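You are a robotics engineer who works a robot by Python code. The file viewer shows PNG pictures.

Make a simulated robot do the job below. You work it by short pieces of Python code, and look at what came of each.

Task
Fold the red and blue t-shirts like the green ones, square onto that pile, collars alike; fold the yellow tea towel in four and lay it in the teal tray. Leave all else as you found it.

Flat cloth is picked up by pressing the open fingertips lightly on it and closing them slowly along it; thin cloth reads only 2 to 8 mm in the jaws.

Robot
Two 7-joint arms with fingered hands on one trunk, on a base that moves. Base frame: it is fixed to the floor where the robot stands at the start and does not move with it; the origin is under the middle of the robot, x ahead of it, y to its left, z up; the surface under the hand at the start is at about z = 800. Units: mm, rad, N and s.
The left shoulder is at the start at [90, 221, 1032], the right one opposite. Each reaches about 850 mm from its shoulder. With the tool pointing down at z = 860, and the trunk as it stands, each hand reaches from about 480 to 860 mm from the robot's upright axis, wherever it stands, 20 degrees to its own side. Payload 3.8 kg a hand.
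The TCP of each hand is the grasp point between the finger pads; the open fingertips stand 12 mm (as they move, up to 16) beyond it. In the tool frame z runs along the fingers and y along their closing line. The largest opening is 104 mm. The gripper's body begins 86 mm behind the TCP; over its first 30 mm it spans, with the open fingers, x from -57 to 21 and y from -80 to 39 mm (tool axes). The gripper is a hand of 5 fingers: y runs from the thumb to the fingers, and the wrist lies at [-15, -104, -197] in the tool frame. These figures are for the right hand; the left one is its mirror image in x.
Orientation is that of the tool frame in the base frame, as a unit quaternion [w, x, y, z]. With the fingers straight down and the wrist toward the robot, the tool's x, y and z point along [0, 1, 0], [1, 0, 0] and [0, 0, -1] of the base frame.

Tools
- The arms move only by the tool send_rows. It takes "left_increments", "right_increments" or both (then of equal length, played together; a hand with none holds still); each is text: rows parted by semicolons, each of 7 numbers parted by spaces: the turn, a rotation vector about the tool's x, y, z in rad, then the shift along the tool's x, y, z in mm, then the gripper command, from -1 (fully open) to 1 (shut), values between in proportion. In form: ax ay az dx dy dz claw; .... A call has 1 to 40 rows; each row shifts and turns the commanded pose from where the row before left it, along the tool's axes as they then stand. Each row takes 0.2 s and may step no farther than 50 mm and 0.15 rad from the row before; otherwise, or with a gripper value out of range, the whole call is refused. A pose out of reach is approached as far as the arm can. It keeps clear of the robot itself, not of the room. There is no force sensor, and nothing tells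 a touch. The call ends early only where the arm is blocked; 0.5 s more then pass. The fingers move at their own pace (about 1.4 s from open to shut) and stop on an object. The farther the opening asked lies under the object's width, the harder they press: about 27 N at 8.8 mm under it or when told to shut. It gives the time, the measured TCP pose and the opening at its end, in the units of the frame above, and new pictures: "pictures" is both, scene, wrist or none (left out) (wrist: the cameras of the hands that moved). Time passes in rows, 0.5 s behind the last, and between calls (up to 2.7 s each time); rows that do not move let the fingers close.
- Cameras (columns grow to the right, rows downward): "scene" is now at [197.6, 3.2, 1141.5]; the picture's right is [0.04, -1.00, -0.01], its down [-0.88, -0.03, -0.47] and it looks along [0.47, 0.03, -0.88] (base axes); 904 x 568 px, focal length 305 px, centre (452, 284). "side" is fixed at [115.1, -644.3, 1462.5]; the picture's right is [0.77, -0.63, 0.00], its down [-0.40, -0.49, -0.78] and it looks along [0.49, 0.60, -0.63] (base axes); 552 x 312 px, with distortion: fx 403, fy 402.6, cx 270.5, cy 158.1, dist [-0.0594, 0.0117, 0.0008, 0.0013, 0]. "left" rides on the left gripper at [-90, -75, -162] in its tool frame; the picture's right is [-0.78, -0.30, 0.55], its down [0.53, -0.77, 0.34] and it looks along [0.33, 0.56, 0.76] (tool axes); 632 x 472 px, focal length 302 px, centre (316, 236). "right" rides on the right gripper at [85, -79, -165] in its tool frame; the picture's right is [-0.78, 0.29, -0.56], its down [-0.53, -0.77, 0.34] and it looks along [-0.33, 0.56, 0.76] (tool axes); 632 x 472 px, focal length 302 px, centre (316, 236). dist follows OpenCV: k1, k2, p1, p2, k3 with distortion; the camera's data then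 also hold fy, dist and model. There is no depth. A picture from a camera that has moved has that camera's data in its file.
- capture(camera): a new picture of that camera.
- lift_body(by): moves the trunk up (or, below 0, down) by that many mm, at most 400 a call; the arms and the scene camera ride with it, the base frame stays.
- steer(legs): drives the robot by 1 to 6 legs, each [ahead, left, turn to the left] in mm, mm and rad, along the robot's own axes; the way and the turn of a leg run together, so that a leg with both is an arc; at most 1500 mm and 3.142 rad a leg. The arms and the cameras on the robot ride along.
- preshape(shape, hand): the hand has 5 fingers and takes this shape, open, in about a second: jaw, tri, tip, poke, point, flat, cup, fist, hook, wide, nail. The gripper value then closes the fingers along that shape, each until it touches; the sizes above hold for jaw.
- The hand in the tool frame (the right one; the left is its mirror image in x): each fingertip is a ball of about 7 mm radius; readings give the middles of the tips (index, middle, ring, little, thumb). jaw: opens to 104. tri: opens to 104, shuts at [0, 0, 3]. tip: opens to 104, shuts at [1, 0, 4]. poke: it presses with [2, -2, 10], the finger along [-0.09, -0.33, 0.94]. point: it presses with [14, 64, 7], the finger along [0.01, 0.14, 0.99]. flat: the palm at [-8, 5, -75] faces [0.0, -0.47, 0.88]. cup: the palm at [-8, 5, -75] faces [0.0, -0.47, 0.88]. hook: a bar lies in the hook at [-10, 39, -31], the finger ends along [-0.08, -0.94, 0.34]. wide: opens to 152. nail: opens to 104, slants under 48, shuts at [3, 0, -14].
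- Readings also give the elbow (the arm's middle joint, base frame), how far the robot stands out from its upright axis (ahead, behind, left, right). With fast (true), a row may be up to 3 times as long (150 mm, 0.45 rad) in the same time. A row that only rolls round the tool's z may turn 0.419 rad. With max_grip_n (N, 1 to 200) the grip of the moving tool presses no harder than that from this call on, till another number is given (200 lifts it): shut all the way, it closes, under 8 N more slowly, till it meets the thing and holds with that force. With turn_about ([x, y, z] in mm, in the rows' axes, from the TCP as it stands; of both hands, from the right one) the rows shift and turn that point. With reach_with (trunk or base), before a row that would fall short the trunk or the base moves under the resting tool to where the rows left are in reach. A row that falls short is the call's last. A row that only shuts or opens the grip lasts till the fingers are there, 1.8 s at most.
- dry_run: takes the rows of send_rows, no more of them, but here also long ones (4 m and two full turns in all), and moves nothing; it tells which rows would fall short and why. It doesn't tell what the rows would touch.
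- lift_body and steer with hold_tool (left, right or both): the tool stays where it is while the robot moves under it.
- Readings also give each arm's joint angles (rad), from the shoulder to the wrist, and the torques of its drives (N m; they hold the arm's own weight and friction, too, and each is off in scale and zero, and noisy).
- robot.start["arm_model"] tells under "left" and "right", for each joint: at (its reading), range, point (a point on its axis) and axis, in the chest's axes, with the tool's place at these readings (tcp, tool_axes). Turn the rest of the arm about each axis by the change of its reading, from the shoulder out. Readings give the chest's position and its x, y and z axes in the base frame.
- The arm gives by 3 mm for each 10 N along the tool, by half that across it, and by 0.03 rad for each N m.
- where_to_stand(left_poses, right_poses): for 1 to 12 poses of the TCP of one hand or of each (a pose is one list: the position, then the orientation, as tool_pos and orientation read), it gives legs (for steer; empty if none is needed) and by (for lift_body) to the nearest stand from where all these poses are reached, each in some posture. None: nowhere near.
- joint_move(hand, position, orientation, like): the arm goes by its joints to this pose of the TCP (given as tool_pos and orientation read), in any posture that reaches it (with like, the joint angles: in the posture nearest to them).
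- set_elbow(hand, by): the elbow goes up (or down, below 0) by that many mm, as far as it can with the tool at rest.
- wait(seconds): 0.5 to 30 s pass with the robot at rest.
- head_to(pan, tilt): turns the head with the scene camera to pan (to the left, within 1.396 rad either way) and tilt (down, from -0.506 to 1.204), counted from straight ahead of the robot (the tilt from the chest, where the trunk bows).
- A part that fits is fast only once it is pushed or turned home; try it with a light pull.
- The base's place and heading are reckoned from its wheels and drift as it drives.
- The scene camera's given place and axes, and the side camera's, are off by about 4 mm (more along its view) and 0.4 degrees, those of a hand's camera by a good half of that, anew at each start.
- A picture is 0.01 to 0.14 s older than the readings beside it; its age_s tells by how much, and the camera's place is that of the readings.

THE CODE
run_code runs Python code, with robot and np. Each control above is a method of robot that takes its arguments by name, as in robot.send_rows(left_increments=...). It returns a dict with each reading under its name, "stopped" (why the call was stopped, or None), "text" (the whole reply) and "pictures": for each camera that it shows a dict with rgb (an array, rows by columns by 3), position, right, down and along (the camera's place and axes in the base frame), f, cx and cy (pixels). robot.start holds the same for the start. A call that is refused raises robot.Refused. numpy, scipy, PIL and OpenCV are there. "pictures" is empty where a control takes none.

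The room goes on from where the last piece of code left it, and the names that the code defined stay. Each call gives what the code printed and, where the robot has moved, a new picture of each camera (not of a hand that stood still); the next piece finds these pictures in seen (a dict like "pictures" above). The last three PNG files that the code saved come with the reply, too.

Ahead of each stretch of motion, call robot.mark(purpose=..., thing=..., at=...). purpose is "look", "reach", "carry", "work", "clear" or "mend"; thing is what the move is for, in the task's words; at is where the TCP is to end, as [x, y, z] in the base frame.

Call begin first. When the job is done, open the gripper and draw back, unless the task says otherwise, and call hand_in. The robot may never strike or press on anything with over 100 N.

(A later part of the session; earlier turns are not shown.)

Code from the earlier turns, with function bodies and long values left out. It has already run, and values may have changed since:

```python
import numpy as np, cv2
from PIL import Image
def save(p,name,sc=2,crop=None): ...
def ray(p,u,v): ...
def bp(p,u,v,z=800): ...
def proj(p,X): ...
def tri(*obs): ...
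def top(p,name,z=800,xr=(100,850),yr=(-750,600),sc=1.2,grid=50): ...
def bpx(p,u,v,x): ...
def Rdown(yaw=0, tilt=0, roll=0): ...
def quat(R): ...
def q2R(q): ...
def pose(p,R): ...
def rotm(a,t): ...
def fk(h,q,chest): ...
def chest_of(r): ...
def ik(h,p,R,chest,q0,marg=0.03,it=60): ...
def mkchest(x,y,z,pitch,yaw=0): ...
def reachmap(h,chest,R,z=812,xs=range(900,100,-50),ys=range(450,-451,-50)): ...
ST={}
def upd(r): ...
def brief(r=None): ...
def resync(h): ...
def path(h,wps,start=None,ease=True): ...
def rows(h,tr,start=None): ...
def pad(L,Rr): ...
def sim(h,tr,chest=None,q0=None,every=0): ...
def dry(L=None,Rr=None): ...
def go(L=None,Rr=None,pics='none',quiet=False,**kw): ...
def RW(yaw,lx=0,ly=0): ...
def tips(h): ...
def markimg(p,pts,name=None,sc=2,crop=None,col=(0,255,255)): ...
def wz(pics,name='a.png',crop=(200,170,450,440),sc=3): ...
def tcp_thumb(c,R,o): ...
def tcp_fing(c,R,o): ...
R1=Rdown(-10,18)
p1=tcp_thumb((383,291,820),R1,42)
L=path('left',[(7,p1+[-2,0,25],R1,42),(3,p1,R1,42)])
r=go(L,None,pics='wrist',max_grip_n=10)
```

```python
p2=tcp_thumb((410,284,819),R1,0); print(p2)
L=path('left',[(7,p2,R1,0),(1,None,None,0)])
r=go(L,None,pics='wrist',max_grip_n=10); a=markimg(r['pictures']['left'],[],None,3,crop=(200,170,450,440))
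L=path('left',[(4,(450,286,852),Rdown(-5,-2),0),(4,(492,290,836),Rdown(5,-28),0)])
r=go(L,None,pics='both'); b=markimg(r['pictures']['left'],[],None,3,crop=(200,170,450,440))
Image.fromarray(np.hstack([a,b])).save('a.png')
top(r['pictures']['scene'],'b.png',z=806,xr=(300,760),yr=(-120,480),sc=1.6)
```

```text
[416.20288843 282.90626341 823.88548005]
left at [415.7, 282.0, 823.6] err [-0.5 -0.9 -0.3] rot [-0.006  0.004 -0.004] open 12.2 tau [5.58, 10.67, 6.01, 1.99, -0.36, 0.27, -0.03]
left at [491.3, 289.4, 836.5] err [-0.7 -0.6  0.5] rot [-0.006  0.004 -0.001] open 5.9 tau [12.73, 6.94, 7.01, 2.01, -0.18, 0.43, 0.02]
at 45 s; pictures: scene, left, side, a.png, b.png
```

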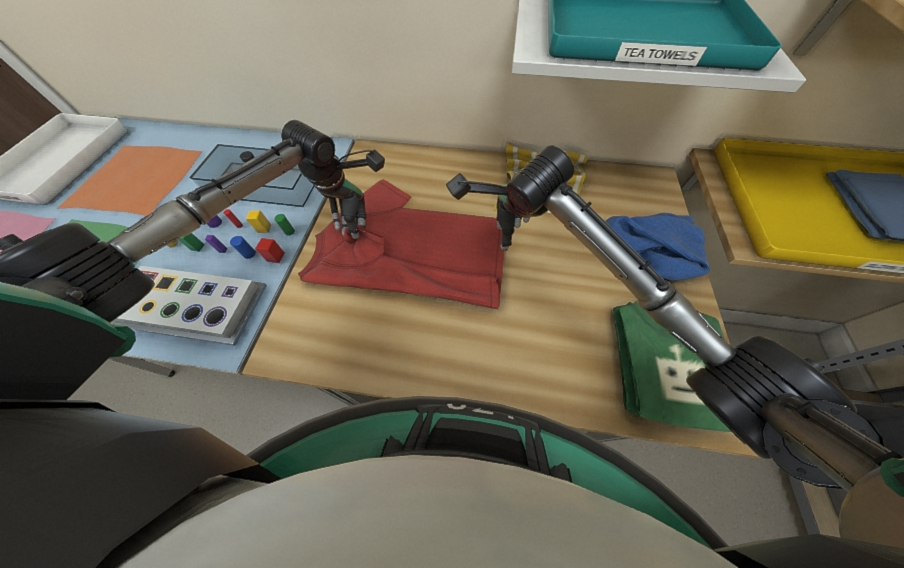

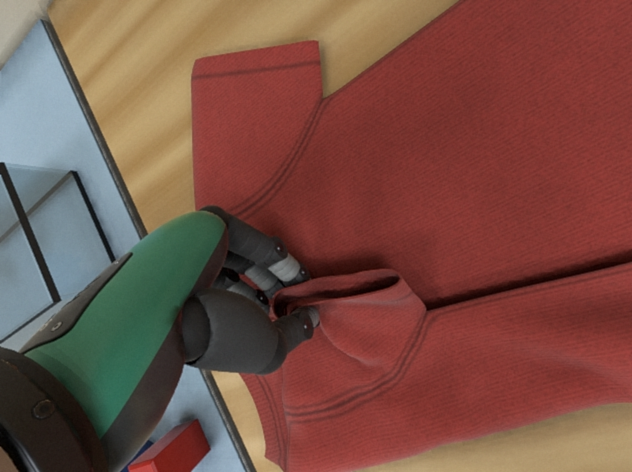

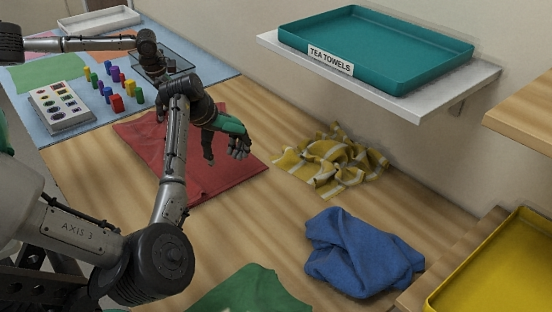

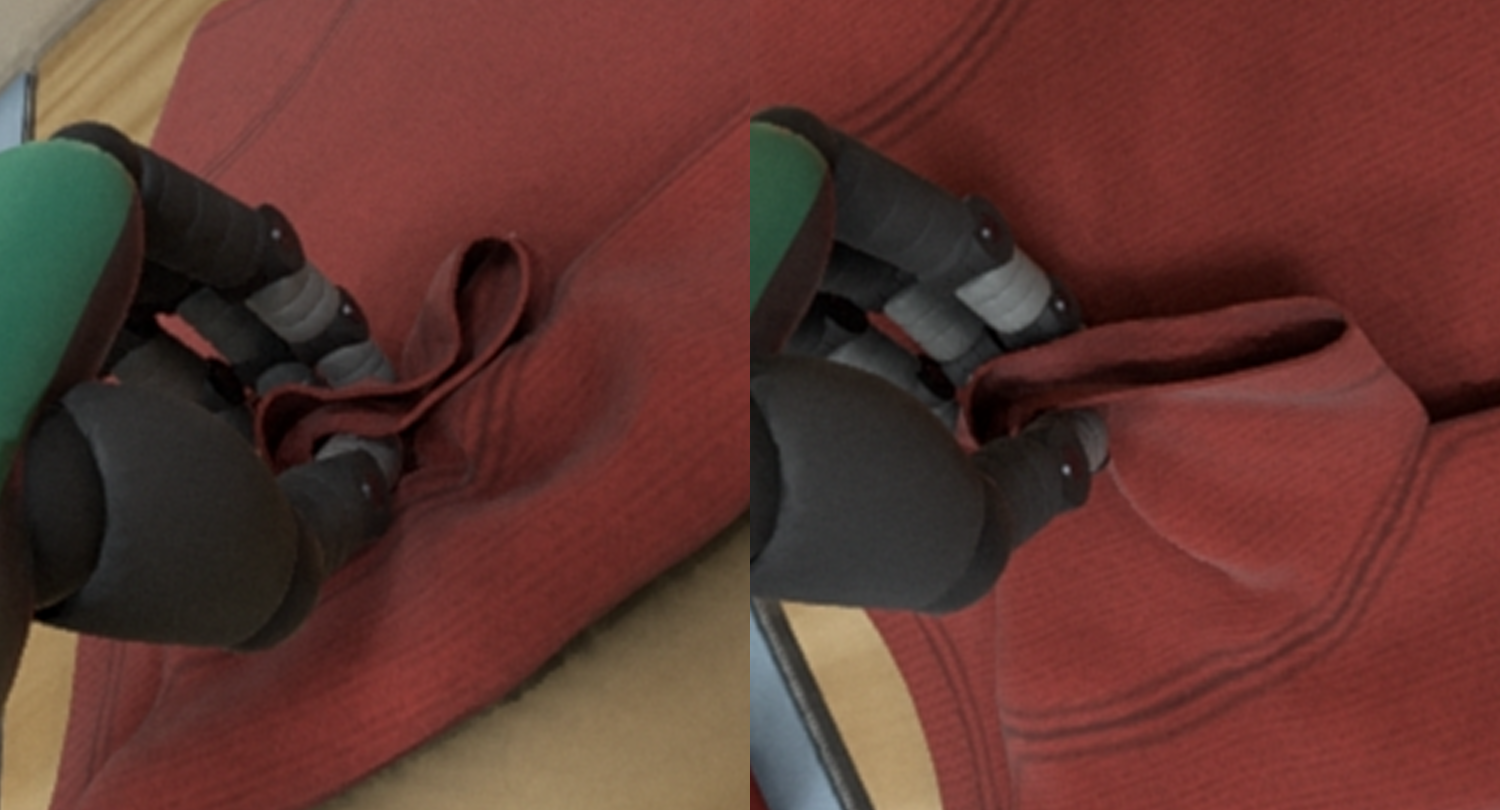

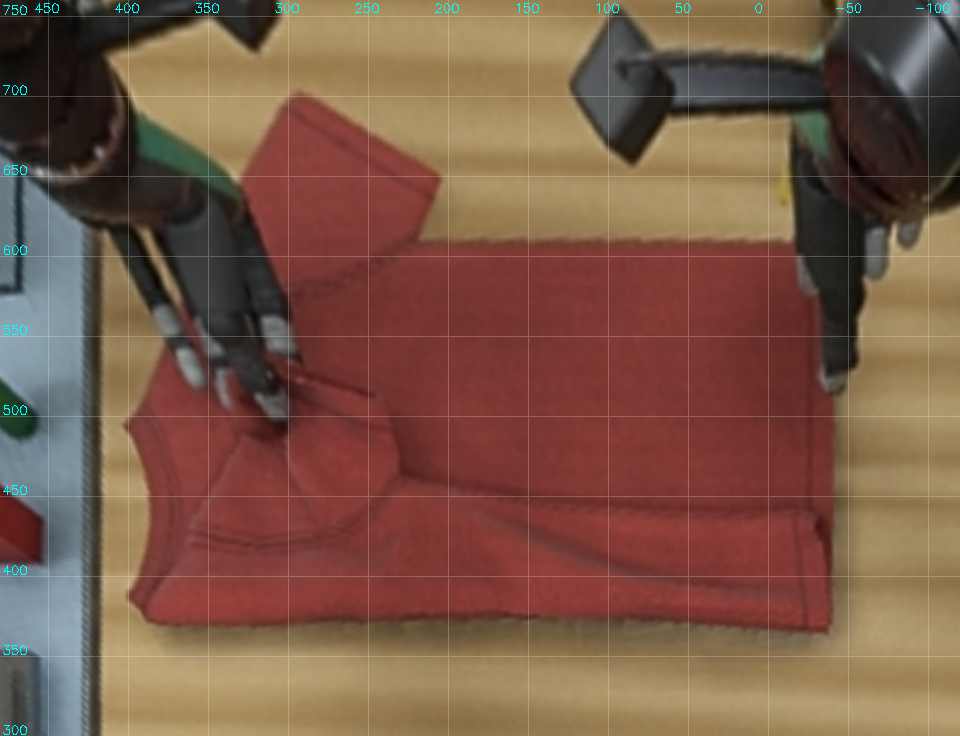

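```python
L=path('left',[(4,(469,289,829),Rdown(8,-32),0)])
r=go(L,None,pics='both')
top(r['pictures']['scene'],'b.png',z=806,xr=(300,760),yr=(-120,480),sc=1.6)
```

```text
left at [469.4, 288.8, 829.1] err [ 0.4 -0.2  0.1] rot [-0.008 -0.     0.001] open 1.9 tau [12.33, 6.21, 6.5, 1.82, -0.11, 0.3, 0.05]
at 47 s; pictures: scene, left, side, b.png
```

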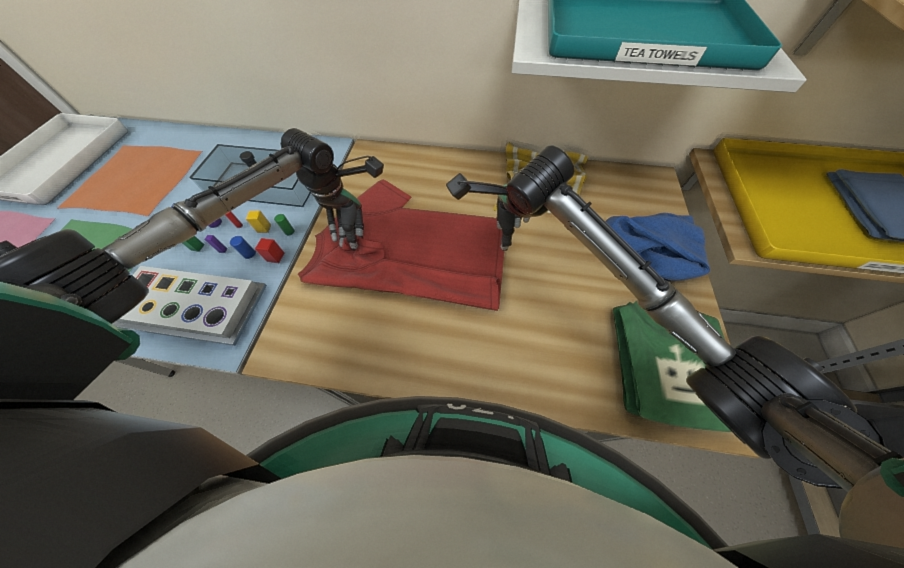

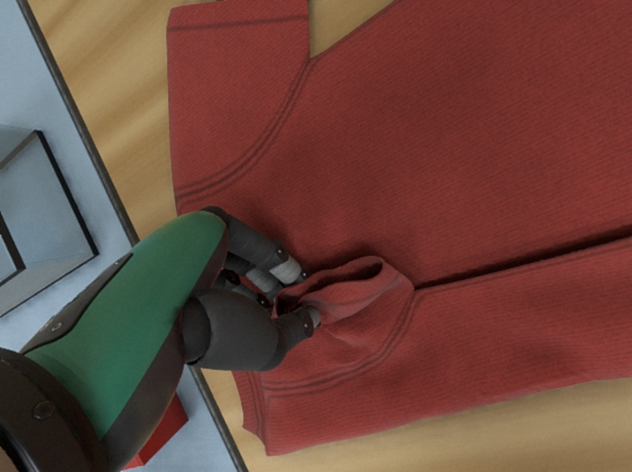

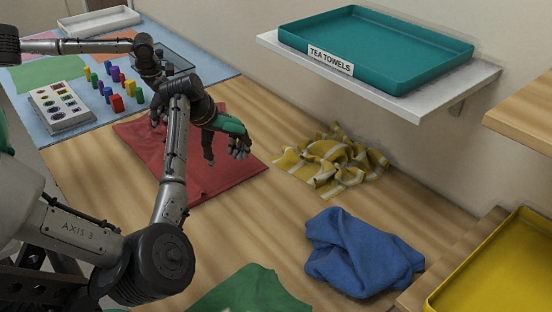

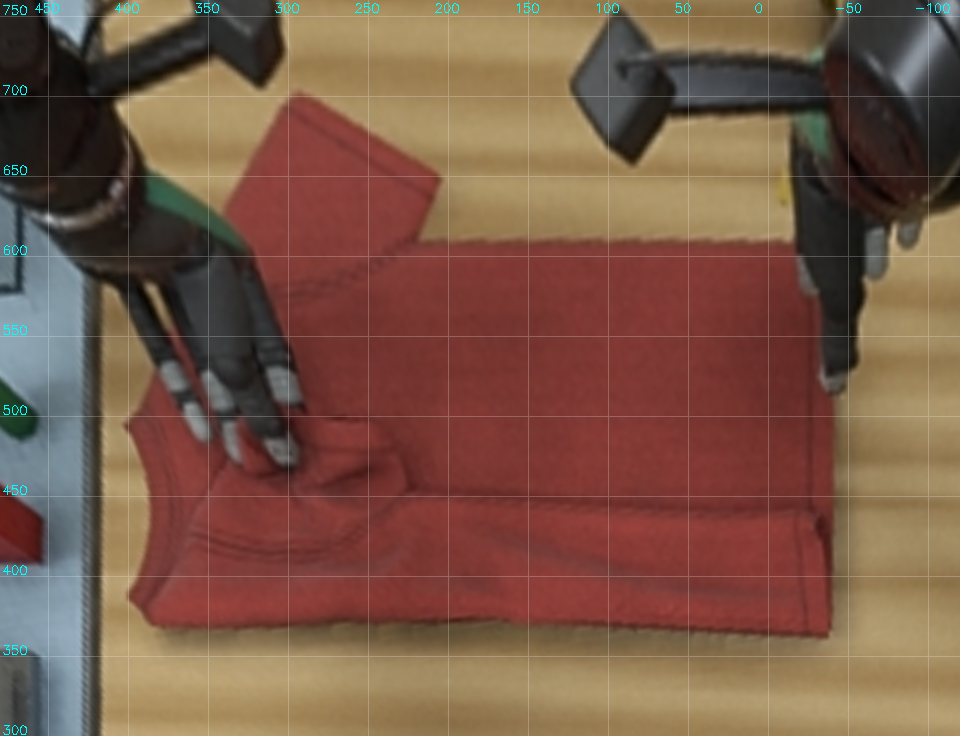

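```python
robot.mark(purpose='clear',thing='red t-shirt, near sleeve',at=[560,280,890])
L=path('left',[(4,(492,289,838),Rdown(8,-28),34),(3,(515,288,858),Rdown(4,-20),36),(4,(565,282,885),Rdown(-10,-5),36)])
r=go(L,None)
robot.mark(purpose='reach',thing='red t-shirt, far sleeve',at=[662,275,812])
r=robot.lift_body(by=-80,hold_tool='both'); brief(r)
p=robot.capture(camera='scene')['pictures']['scene']
top(p,'b.png',z=806,xr=(300,760),yr=(-120,480),sc=1.6)
```

```text
left at [565.1, 281.5, 885.5] err [ 0.1 -0.5  0.5] rot [-0.004 -0.003 -0.001] open 37.0 tau [13.57, 6.16, 7.49, 2.42, -0.21, 0.85, 0.07]
t 52.0 stopped None base [-1.4, -1.0, -0.001] chest [4.2, 0.1, 1172.7] [0.993, 0.0, -0.1182]
left [565.4, 281.2, 886.4] [-0.031, 0.766, 0.642, -0.028] open 37.0 elb [185.9, 453.1, 1056.9] q [0.908, 0.984, -0.785, 1.705, 0.986, -1.182, 0.379] tau [12.05, 6.63, 8.22, 2.0, -0.2, 0.89, -0.01]
right [481.0, -29.8, 901.2] [-0.027, 0.676, 0.736, -0.031] open 42.5 elb [232.0, -294.9, 956.0] q [0.77, 0.326, -0.791, 1.965, 0.328, -1.749, 0.799] tau [10.74, -1.62, 4.39, 3.52, -0.48, 0.38, 0.17]
at 52 s; pictures: scene, left, side, b.png
```

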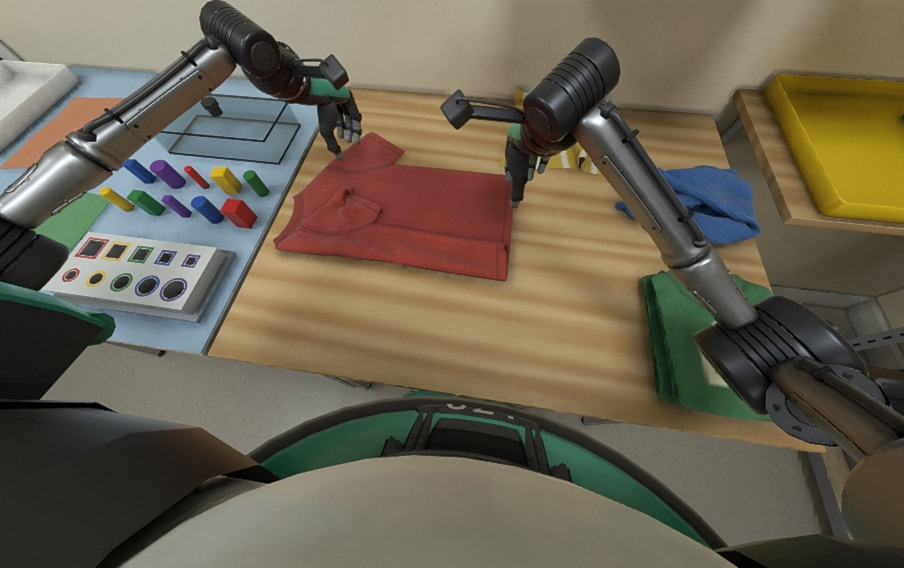

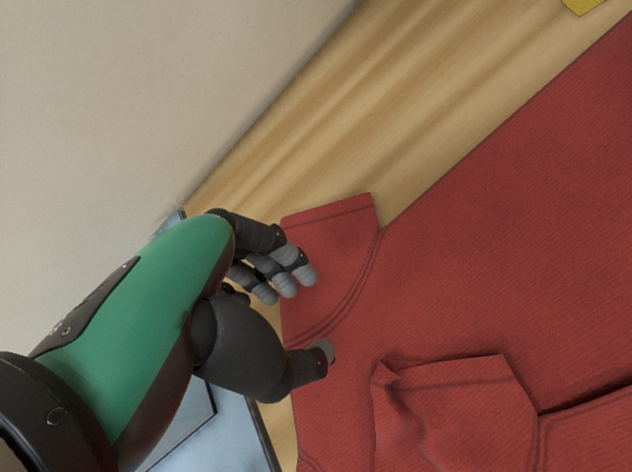

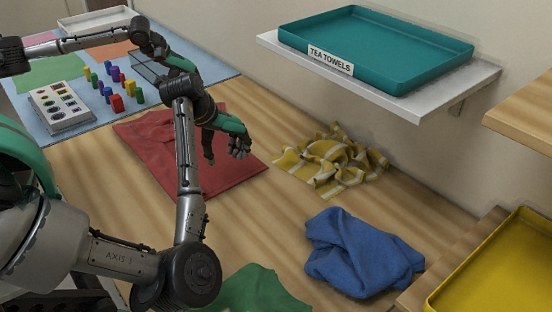

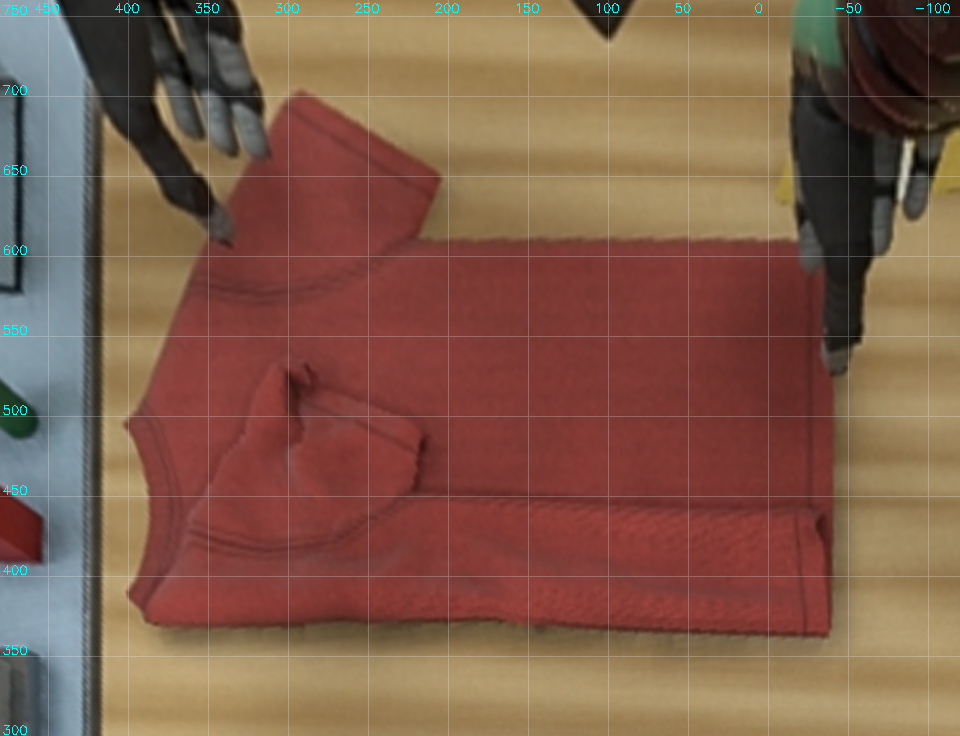

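```python
R1=Rdown(-30,-2)
p1=tcp_fing((691,261,808),R1,36); print(p1)
L=path('left',[(7,p1+[-3,0,24],R1,36),(3,p1,R1,36)])
sim('left',L)
r=go(L,None,pics='wrist',max_grip_n=10); print(tips('left').round(1))
wz(r['pictures'],sc=4)
```

```text
[669.48344929 273.42258634 812.87005073]
left sim bad [] min elbow z 1039 q end [ 1.08  0.58 -0.83  0.92  1.2  -0.98 -0.44]
left at [670.4, 271.3, 816.7] err [ 0.9 -2.1  3.8] rot [-0.005 -0.007 -0.002] open 37.0 tau [13.51, 4.0, 4.84, 1.89, 0.02, 0.39, -0.1]
[[687.9 254.1 812.5]
 [697.6 268.7 813.3]
 [706.6 281.7 816.7]
 [716.1 295.2 828. ]
 [647.8 284.6 814. ]]
at 54 s; pictures: scene, left, side, a.png
```

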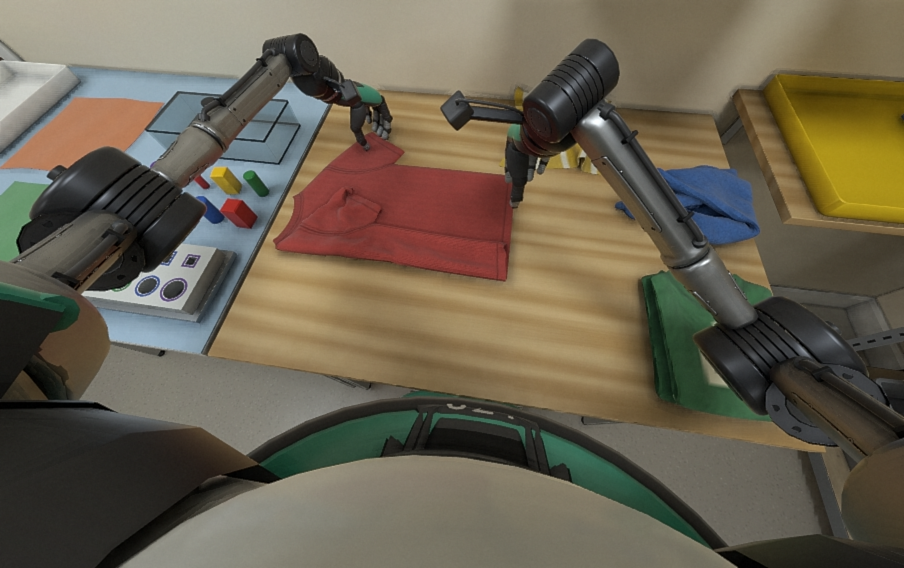

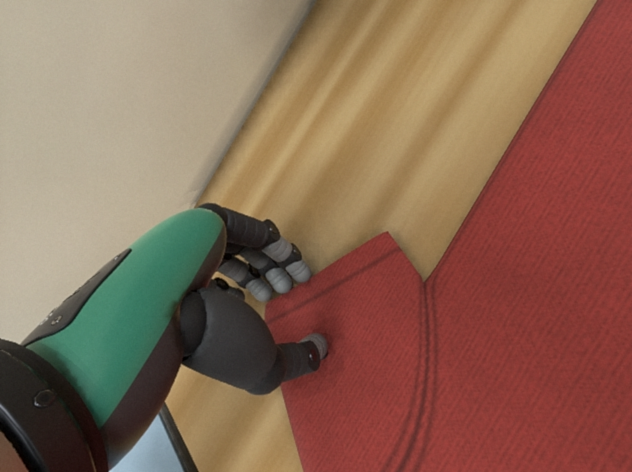

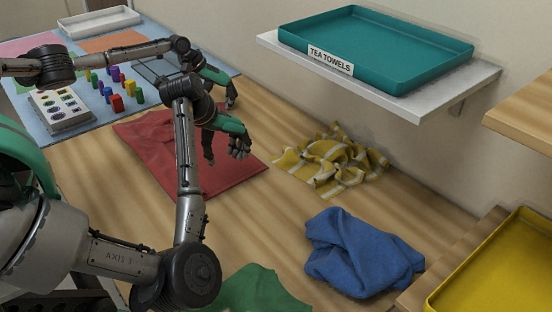

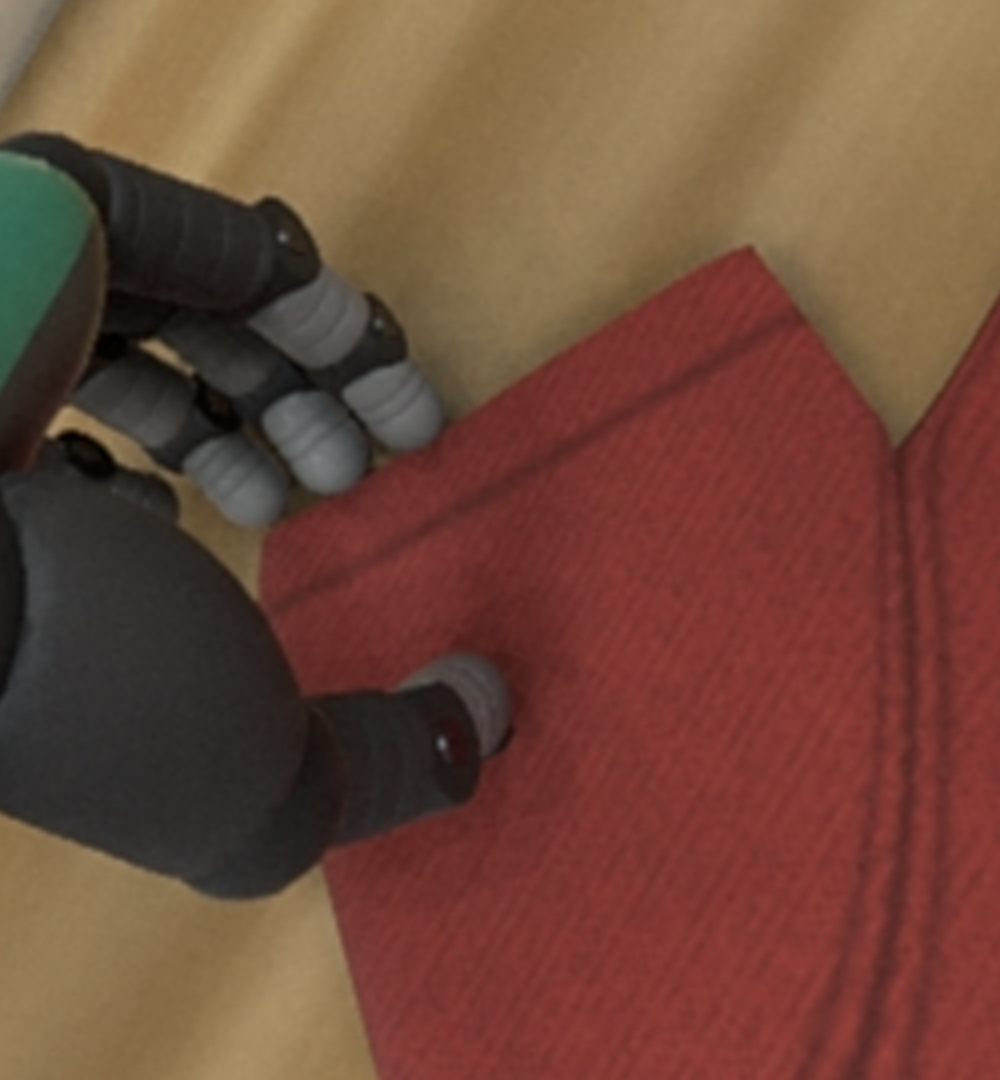

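```python
robot.mark(purpose='work',thing='red t-shirt, pinch the far sleeve',at=[654,282,814])
p2=p1-R1[:,1]*18+[0,0,0.5]
L=path('left',[(7,p2,R1,0),(1,None,None,0)])
r=go(L,None,pics='wrist',max_grip_n=10); print(tips('left').round(1),ST['left_fingertips'])
wz(r['pictures'],sc=4)
```

```text
left at [655.2, 280.9, 816.0] err [ 1.3 -1.5  2. ] rot [-0.007 -0.001 -0.002] open 11.8 tau [13.78, 5.48, 4.42, 1.99, 0.12, 0.29, -0.02]
[[662.4 270.6 812.4]
 [670.2 284.3 812.2]
 [676.2 300.3 815.8]
 [686.8 311.8 828.3]
 [651.8 282.3 815.7]] [[-5.3, 11.5, 3.3], [10.5, 11.4, 3.4], [27.3, 8.4, -0.2], [42.5, 11.5, -12.9], [-0.5, -3.6, 0.4]]
at 57 s; pictures: scene, left, side, a.png
```

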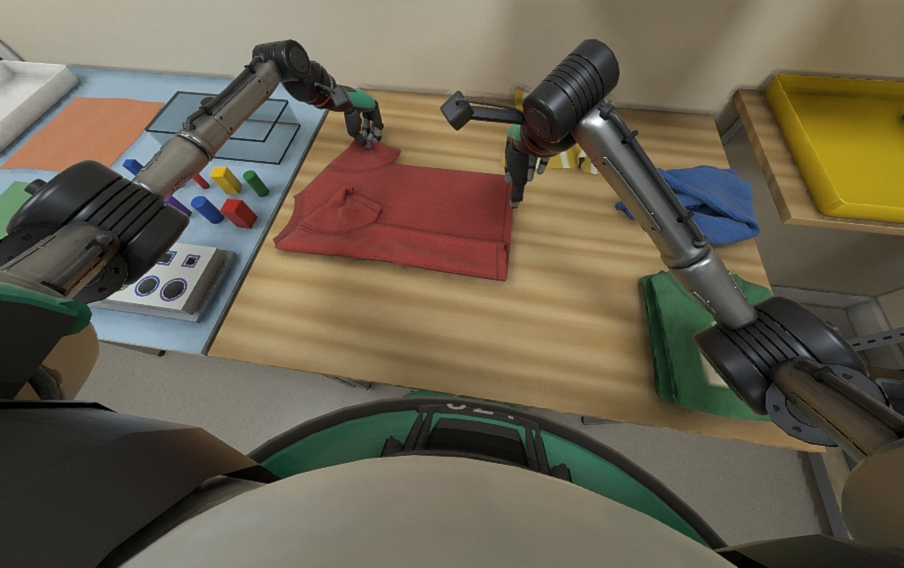

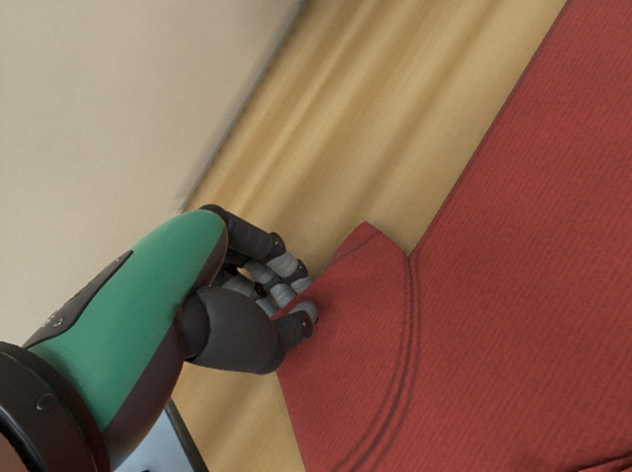

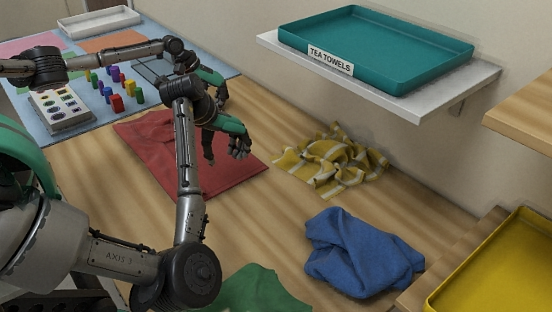

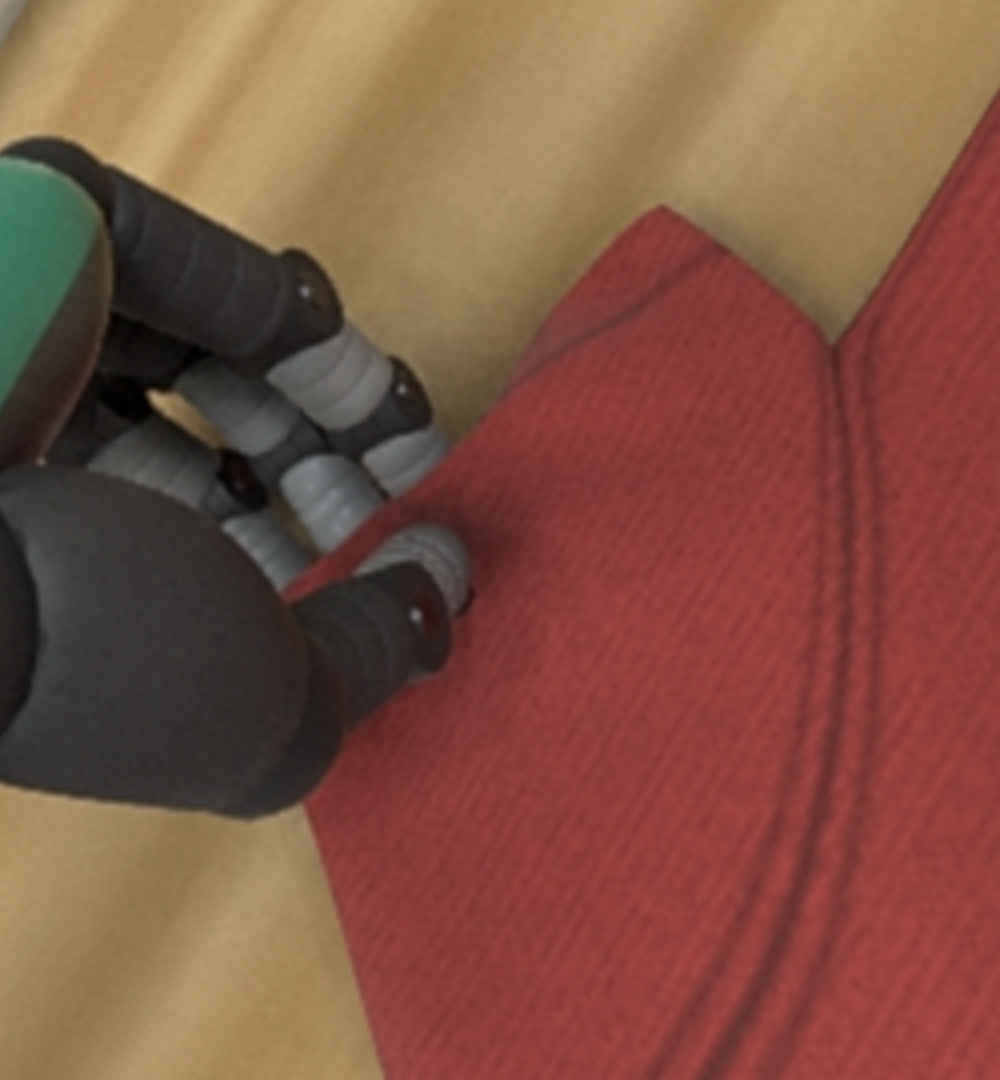

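```python
robot.mark(purpose='work',thing='red t-shirt, fold the far side over',at=[545,285,898])
L=path('left',[(4,(615,284,858),Rdown(-25,2),0),(5,(545,287,898),Rdown(-12,10),0)])
Rr=path('right',[(9,(560,-20,885),Rdown(10,-10),42)])
sim('left',L);sim('right',Rr)
r=go(L,Rr,pics='both')
top(r['pictures']['scene'],'b.png',z=806,xr=(300,760),yr=(-120,480),sc=1.6)
```

```text
left sim bad [] min elbow z 1033 q end [ 0.62  1.19 -0.62  1.95  0.87 -0.86  0.5 ]
right sim bad [] min elbow z 957 q end [ 0.94  0.2  -0.77  1.53  0.45 -1.6   0.59]
left at [545.0, 286.7, 898.6] err [-0.  -0.3  0.6] rot [-0.004 -0.002 -0.003] open 5.9 tau [10.26, 8.26, 8.49, 1.25, -0.26, 0.88, -0.02]
right at [561.3, -19.7, 885.6] err [1.3 0.3 0.6] rot [-0.    -0.005 -0.004] open 42.5 tau [13.39, -1.27, 4.81, 4.21, -0.36, 0.35, 0.16]
at 59 s; pictures: scene, right, left, side, b.png
```

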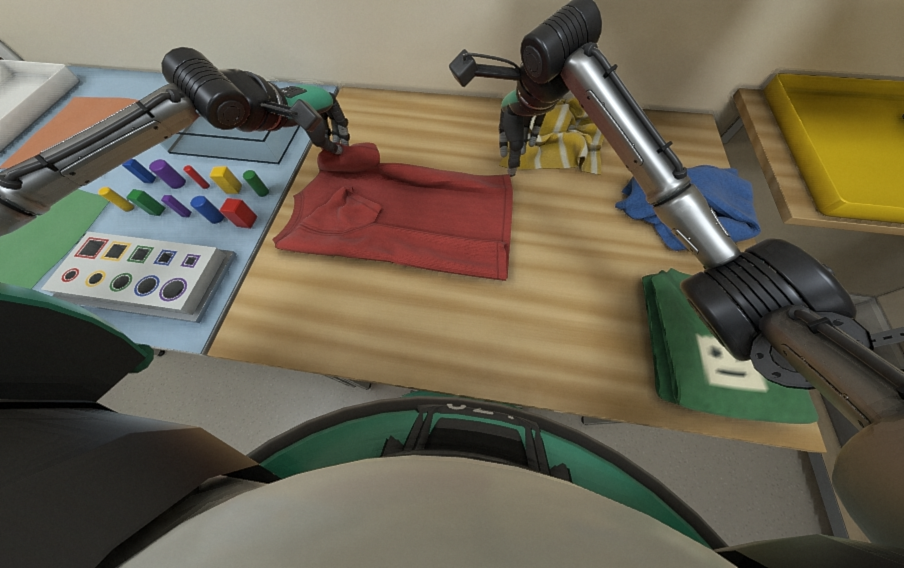

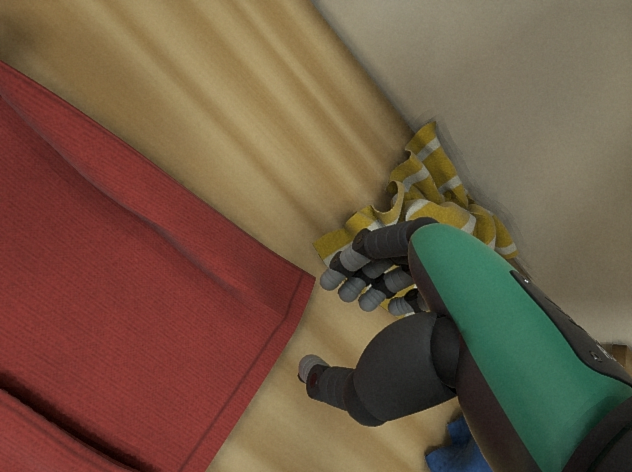

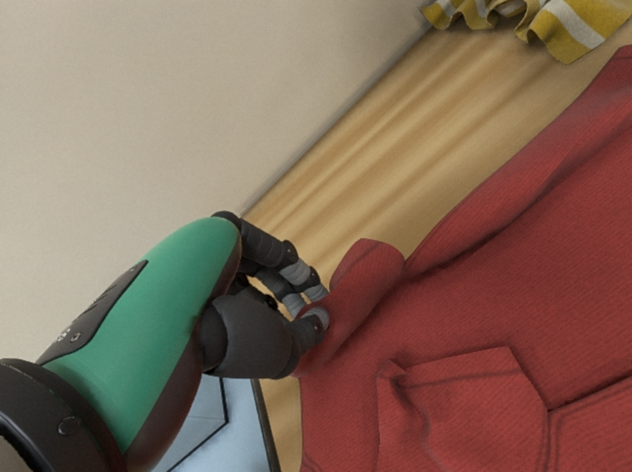

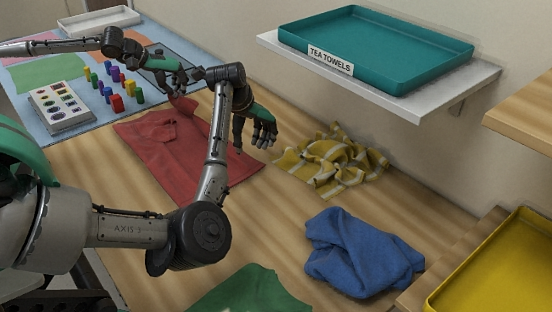

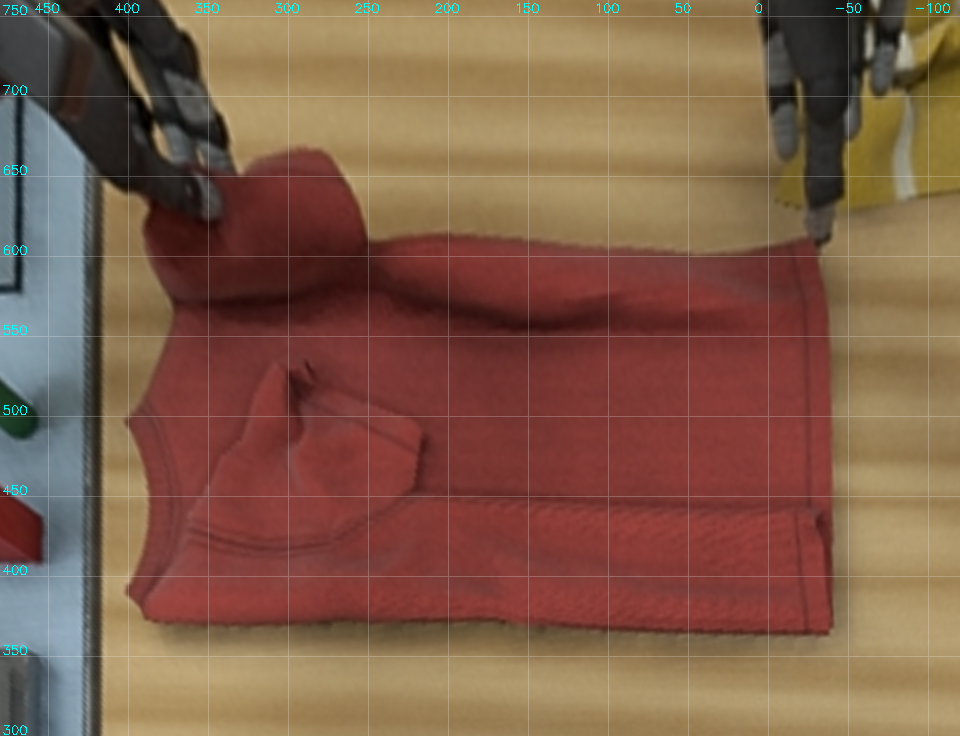

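```python
save(seen['side'],'a.png',10,crop=(200,120,300,195))
save(seen['right'],'b.png',4,crop=(150,170,380,380))
print(tri((seen['right'],315,277.5),(seen['side'],265,164.5)))
```

```text
(array([605.9, -24.9, 804. ]), [array([-1.2,  0.9]), array([ 0.4, -0.3])])
at 59 s; pictures: a.png, b.png
```

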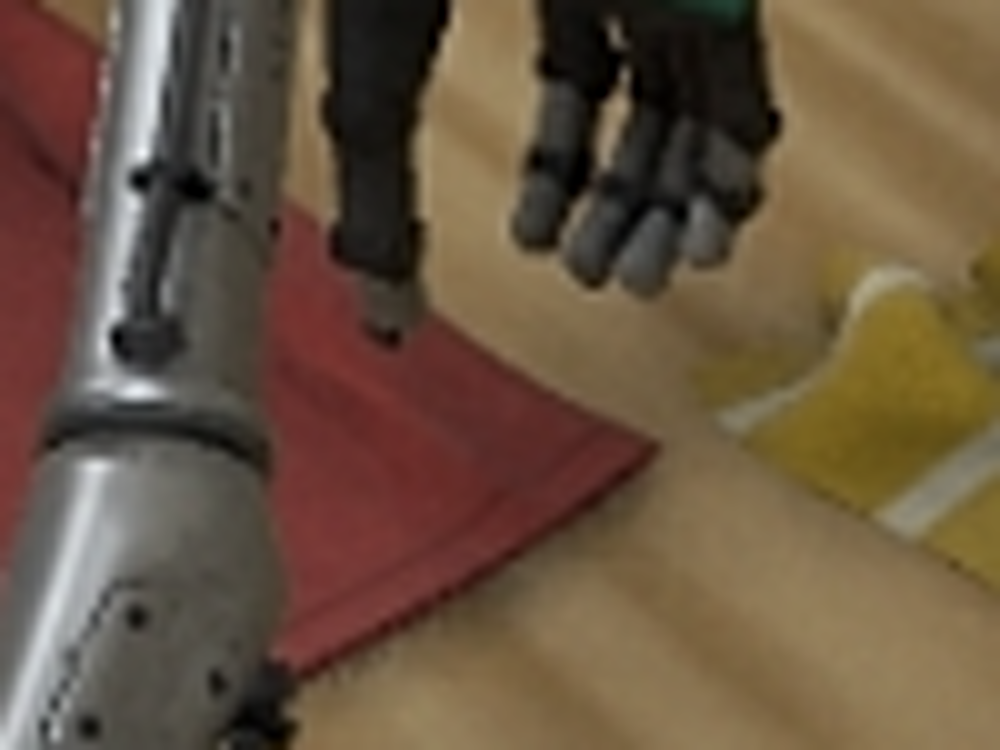

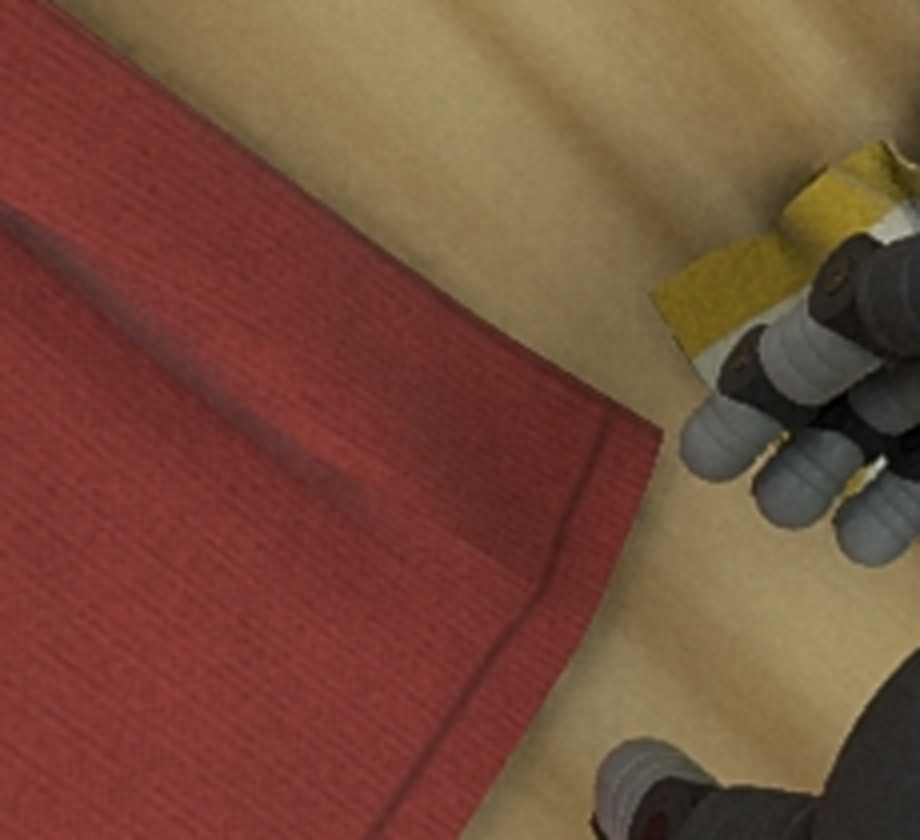

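```python
robot.mark(purpose='work',thing='red t-shirt, fold the far side over',at=[462,287,838])
L=path('left',[(4,(500,287,872),Rdown(-2,20),0),(4,(460,287,838),Rdown(8,30),0)])
sim('left',L);dry(L)
r=go(L,None,pics='both')
top(r['pictures']['scene'],'b.png',z=806,xr=(300,760),yr=(-120,480),sc=1.6)
pr=robot.capture(camera='right')['pictures']['right']; save(pr,'a.png',3,crop=(0,50,400,400))
```

```text
left sim bad [] min elbow z 1070 q end [-0.02  1.29 -0.55  2.28 -0.4  -0.95  1.66]
left 8 max step [13.304  0.062]
every row is in reach
left fingertips at the last pose, as now bent (base frame): [[473.0, 281.0, 841.0], [468.0, 299.0, 841.0], [461.0, 314.0, 841.0], [454.0, 328.0, 854.0], [457.0, 285.0, 836.0]]
left at [460.4, 286.1, 838.9] err [ 0.4 -0.9  0.9] rot [-0.006  0.003 -0.005] open 5.9 tau [6.4, 10.15, 6.42, 2.76, -0.87, 0.14, -0.07]
at 62 s; pictures: scene, left, side, b.png, a.png
```

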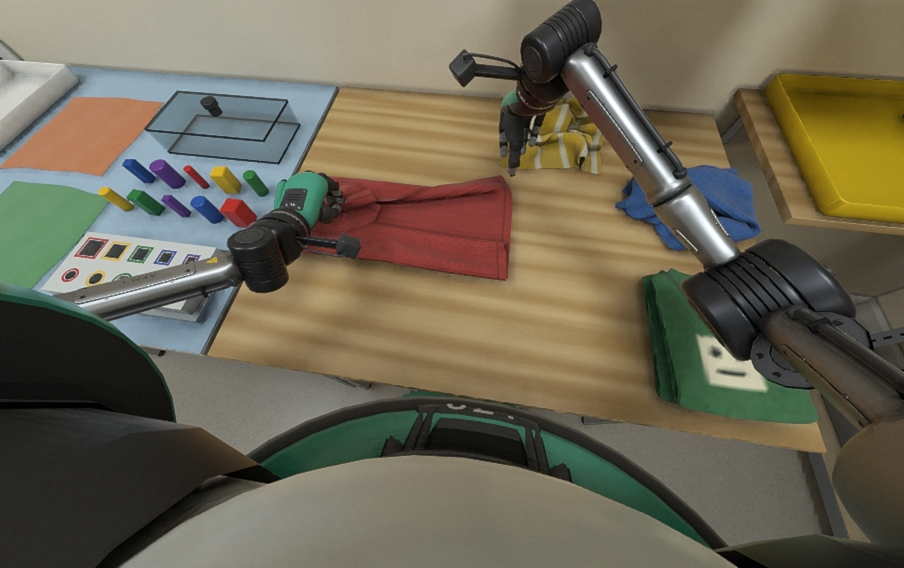

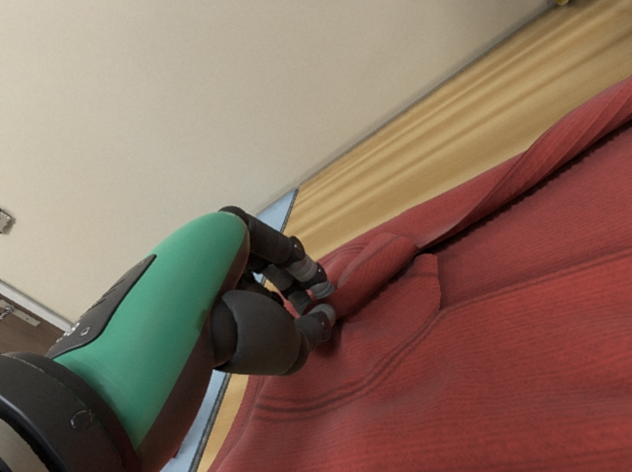

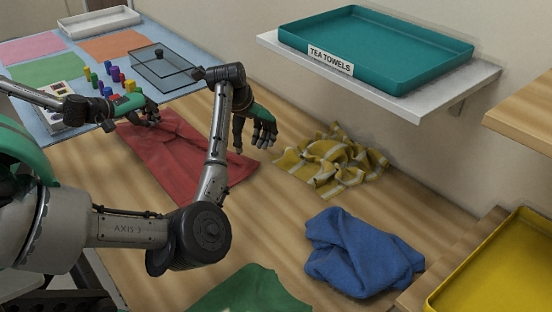

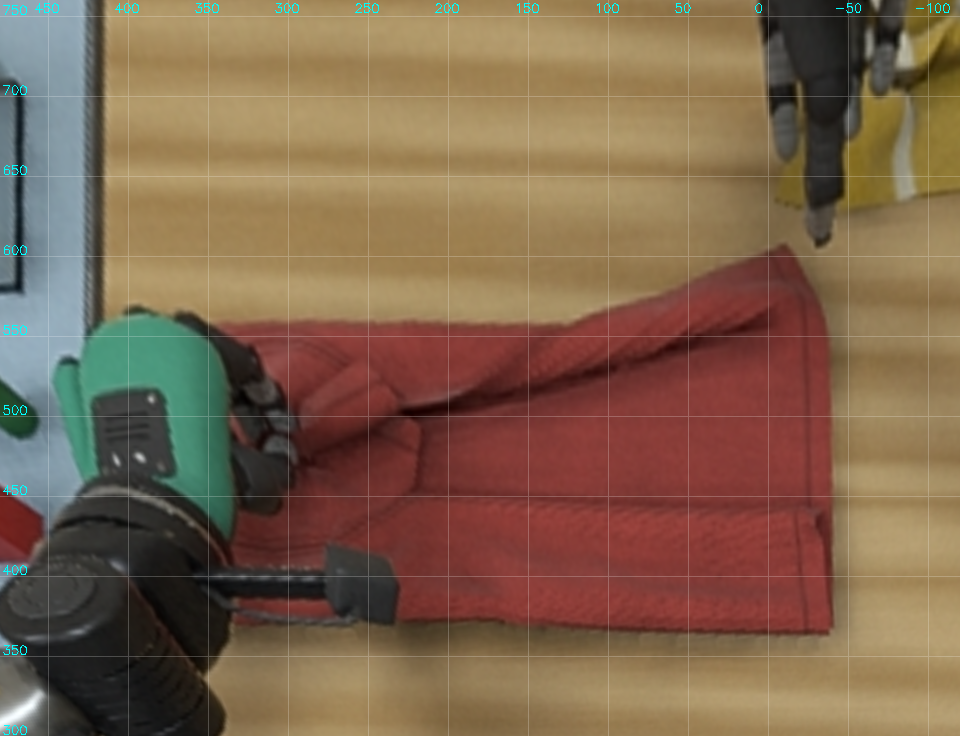

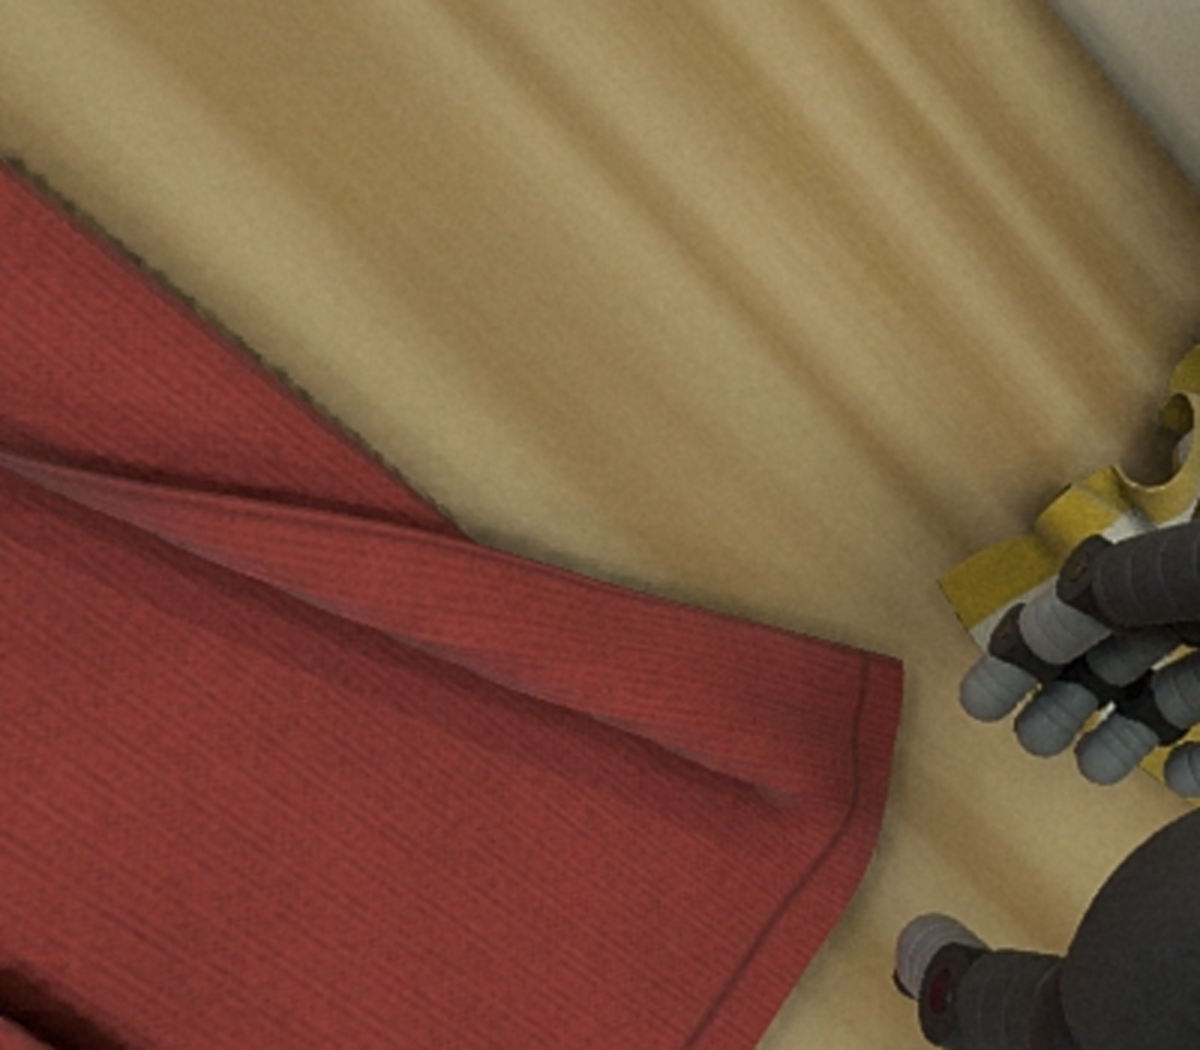

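```python
save(seen['side'],'a.png',10,crop=(200,120,300,195))
save(seen['scene'],'b.png',8,crop=(400,150,540,230))
print(tri((pr,300.7,269.7),(seen['scene'],501,175.3)))
```

```text
(array([603. ,  -9.9, 807.6]), [array([1.7, 0.4]), array([-0.7,  0.4])])
at 62 s; pictures: a.png, b.png
```

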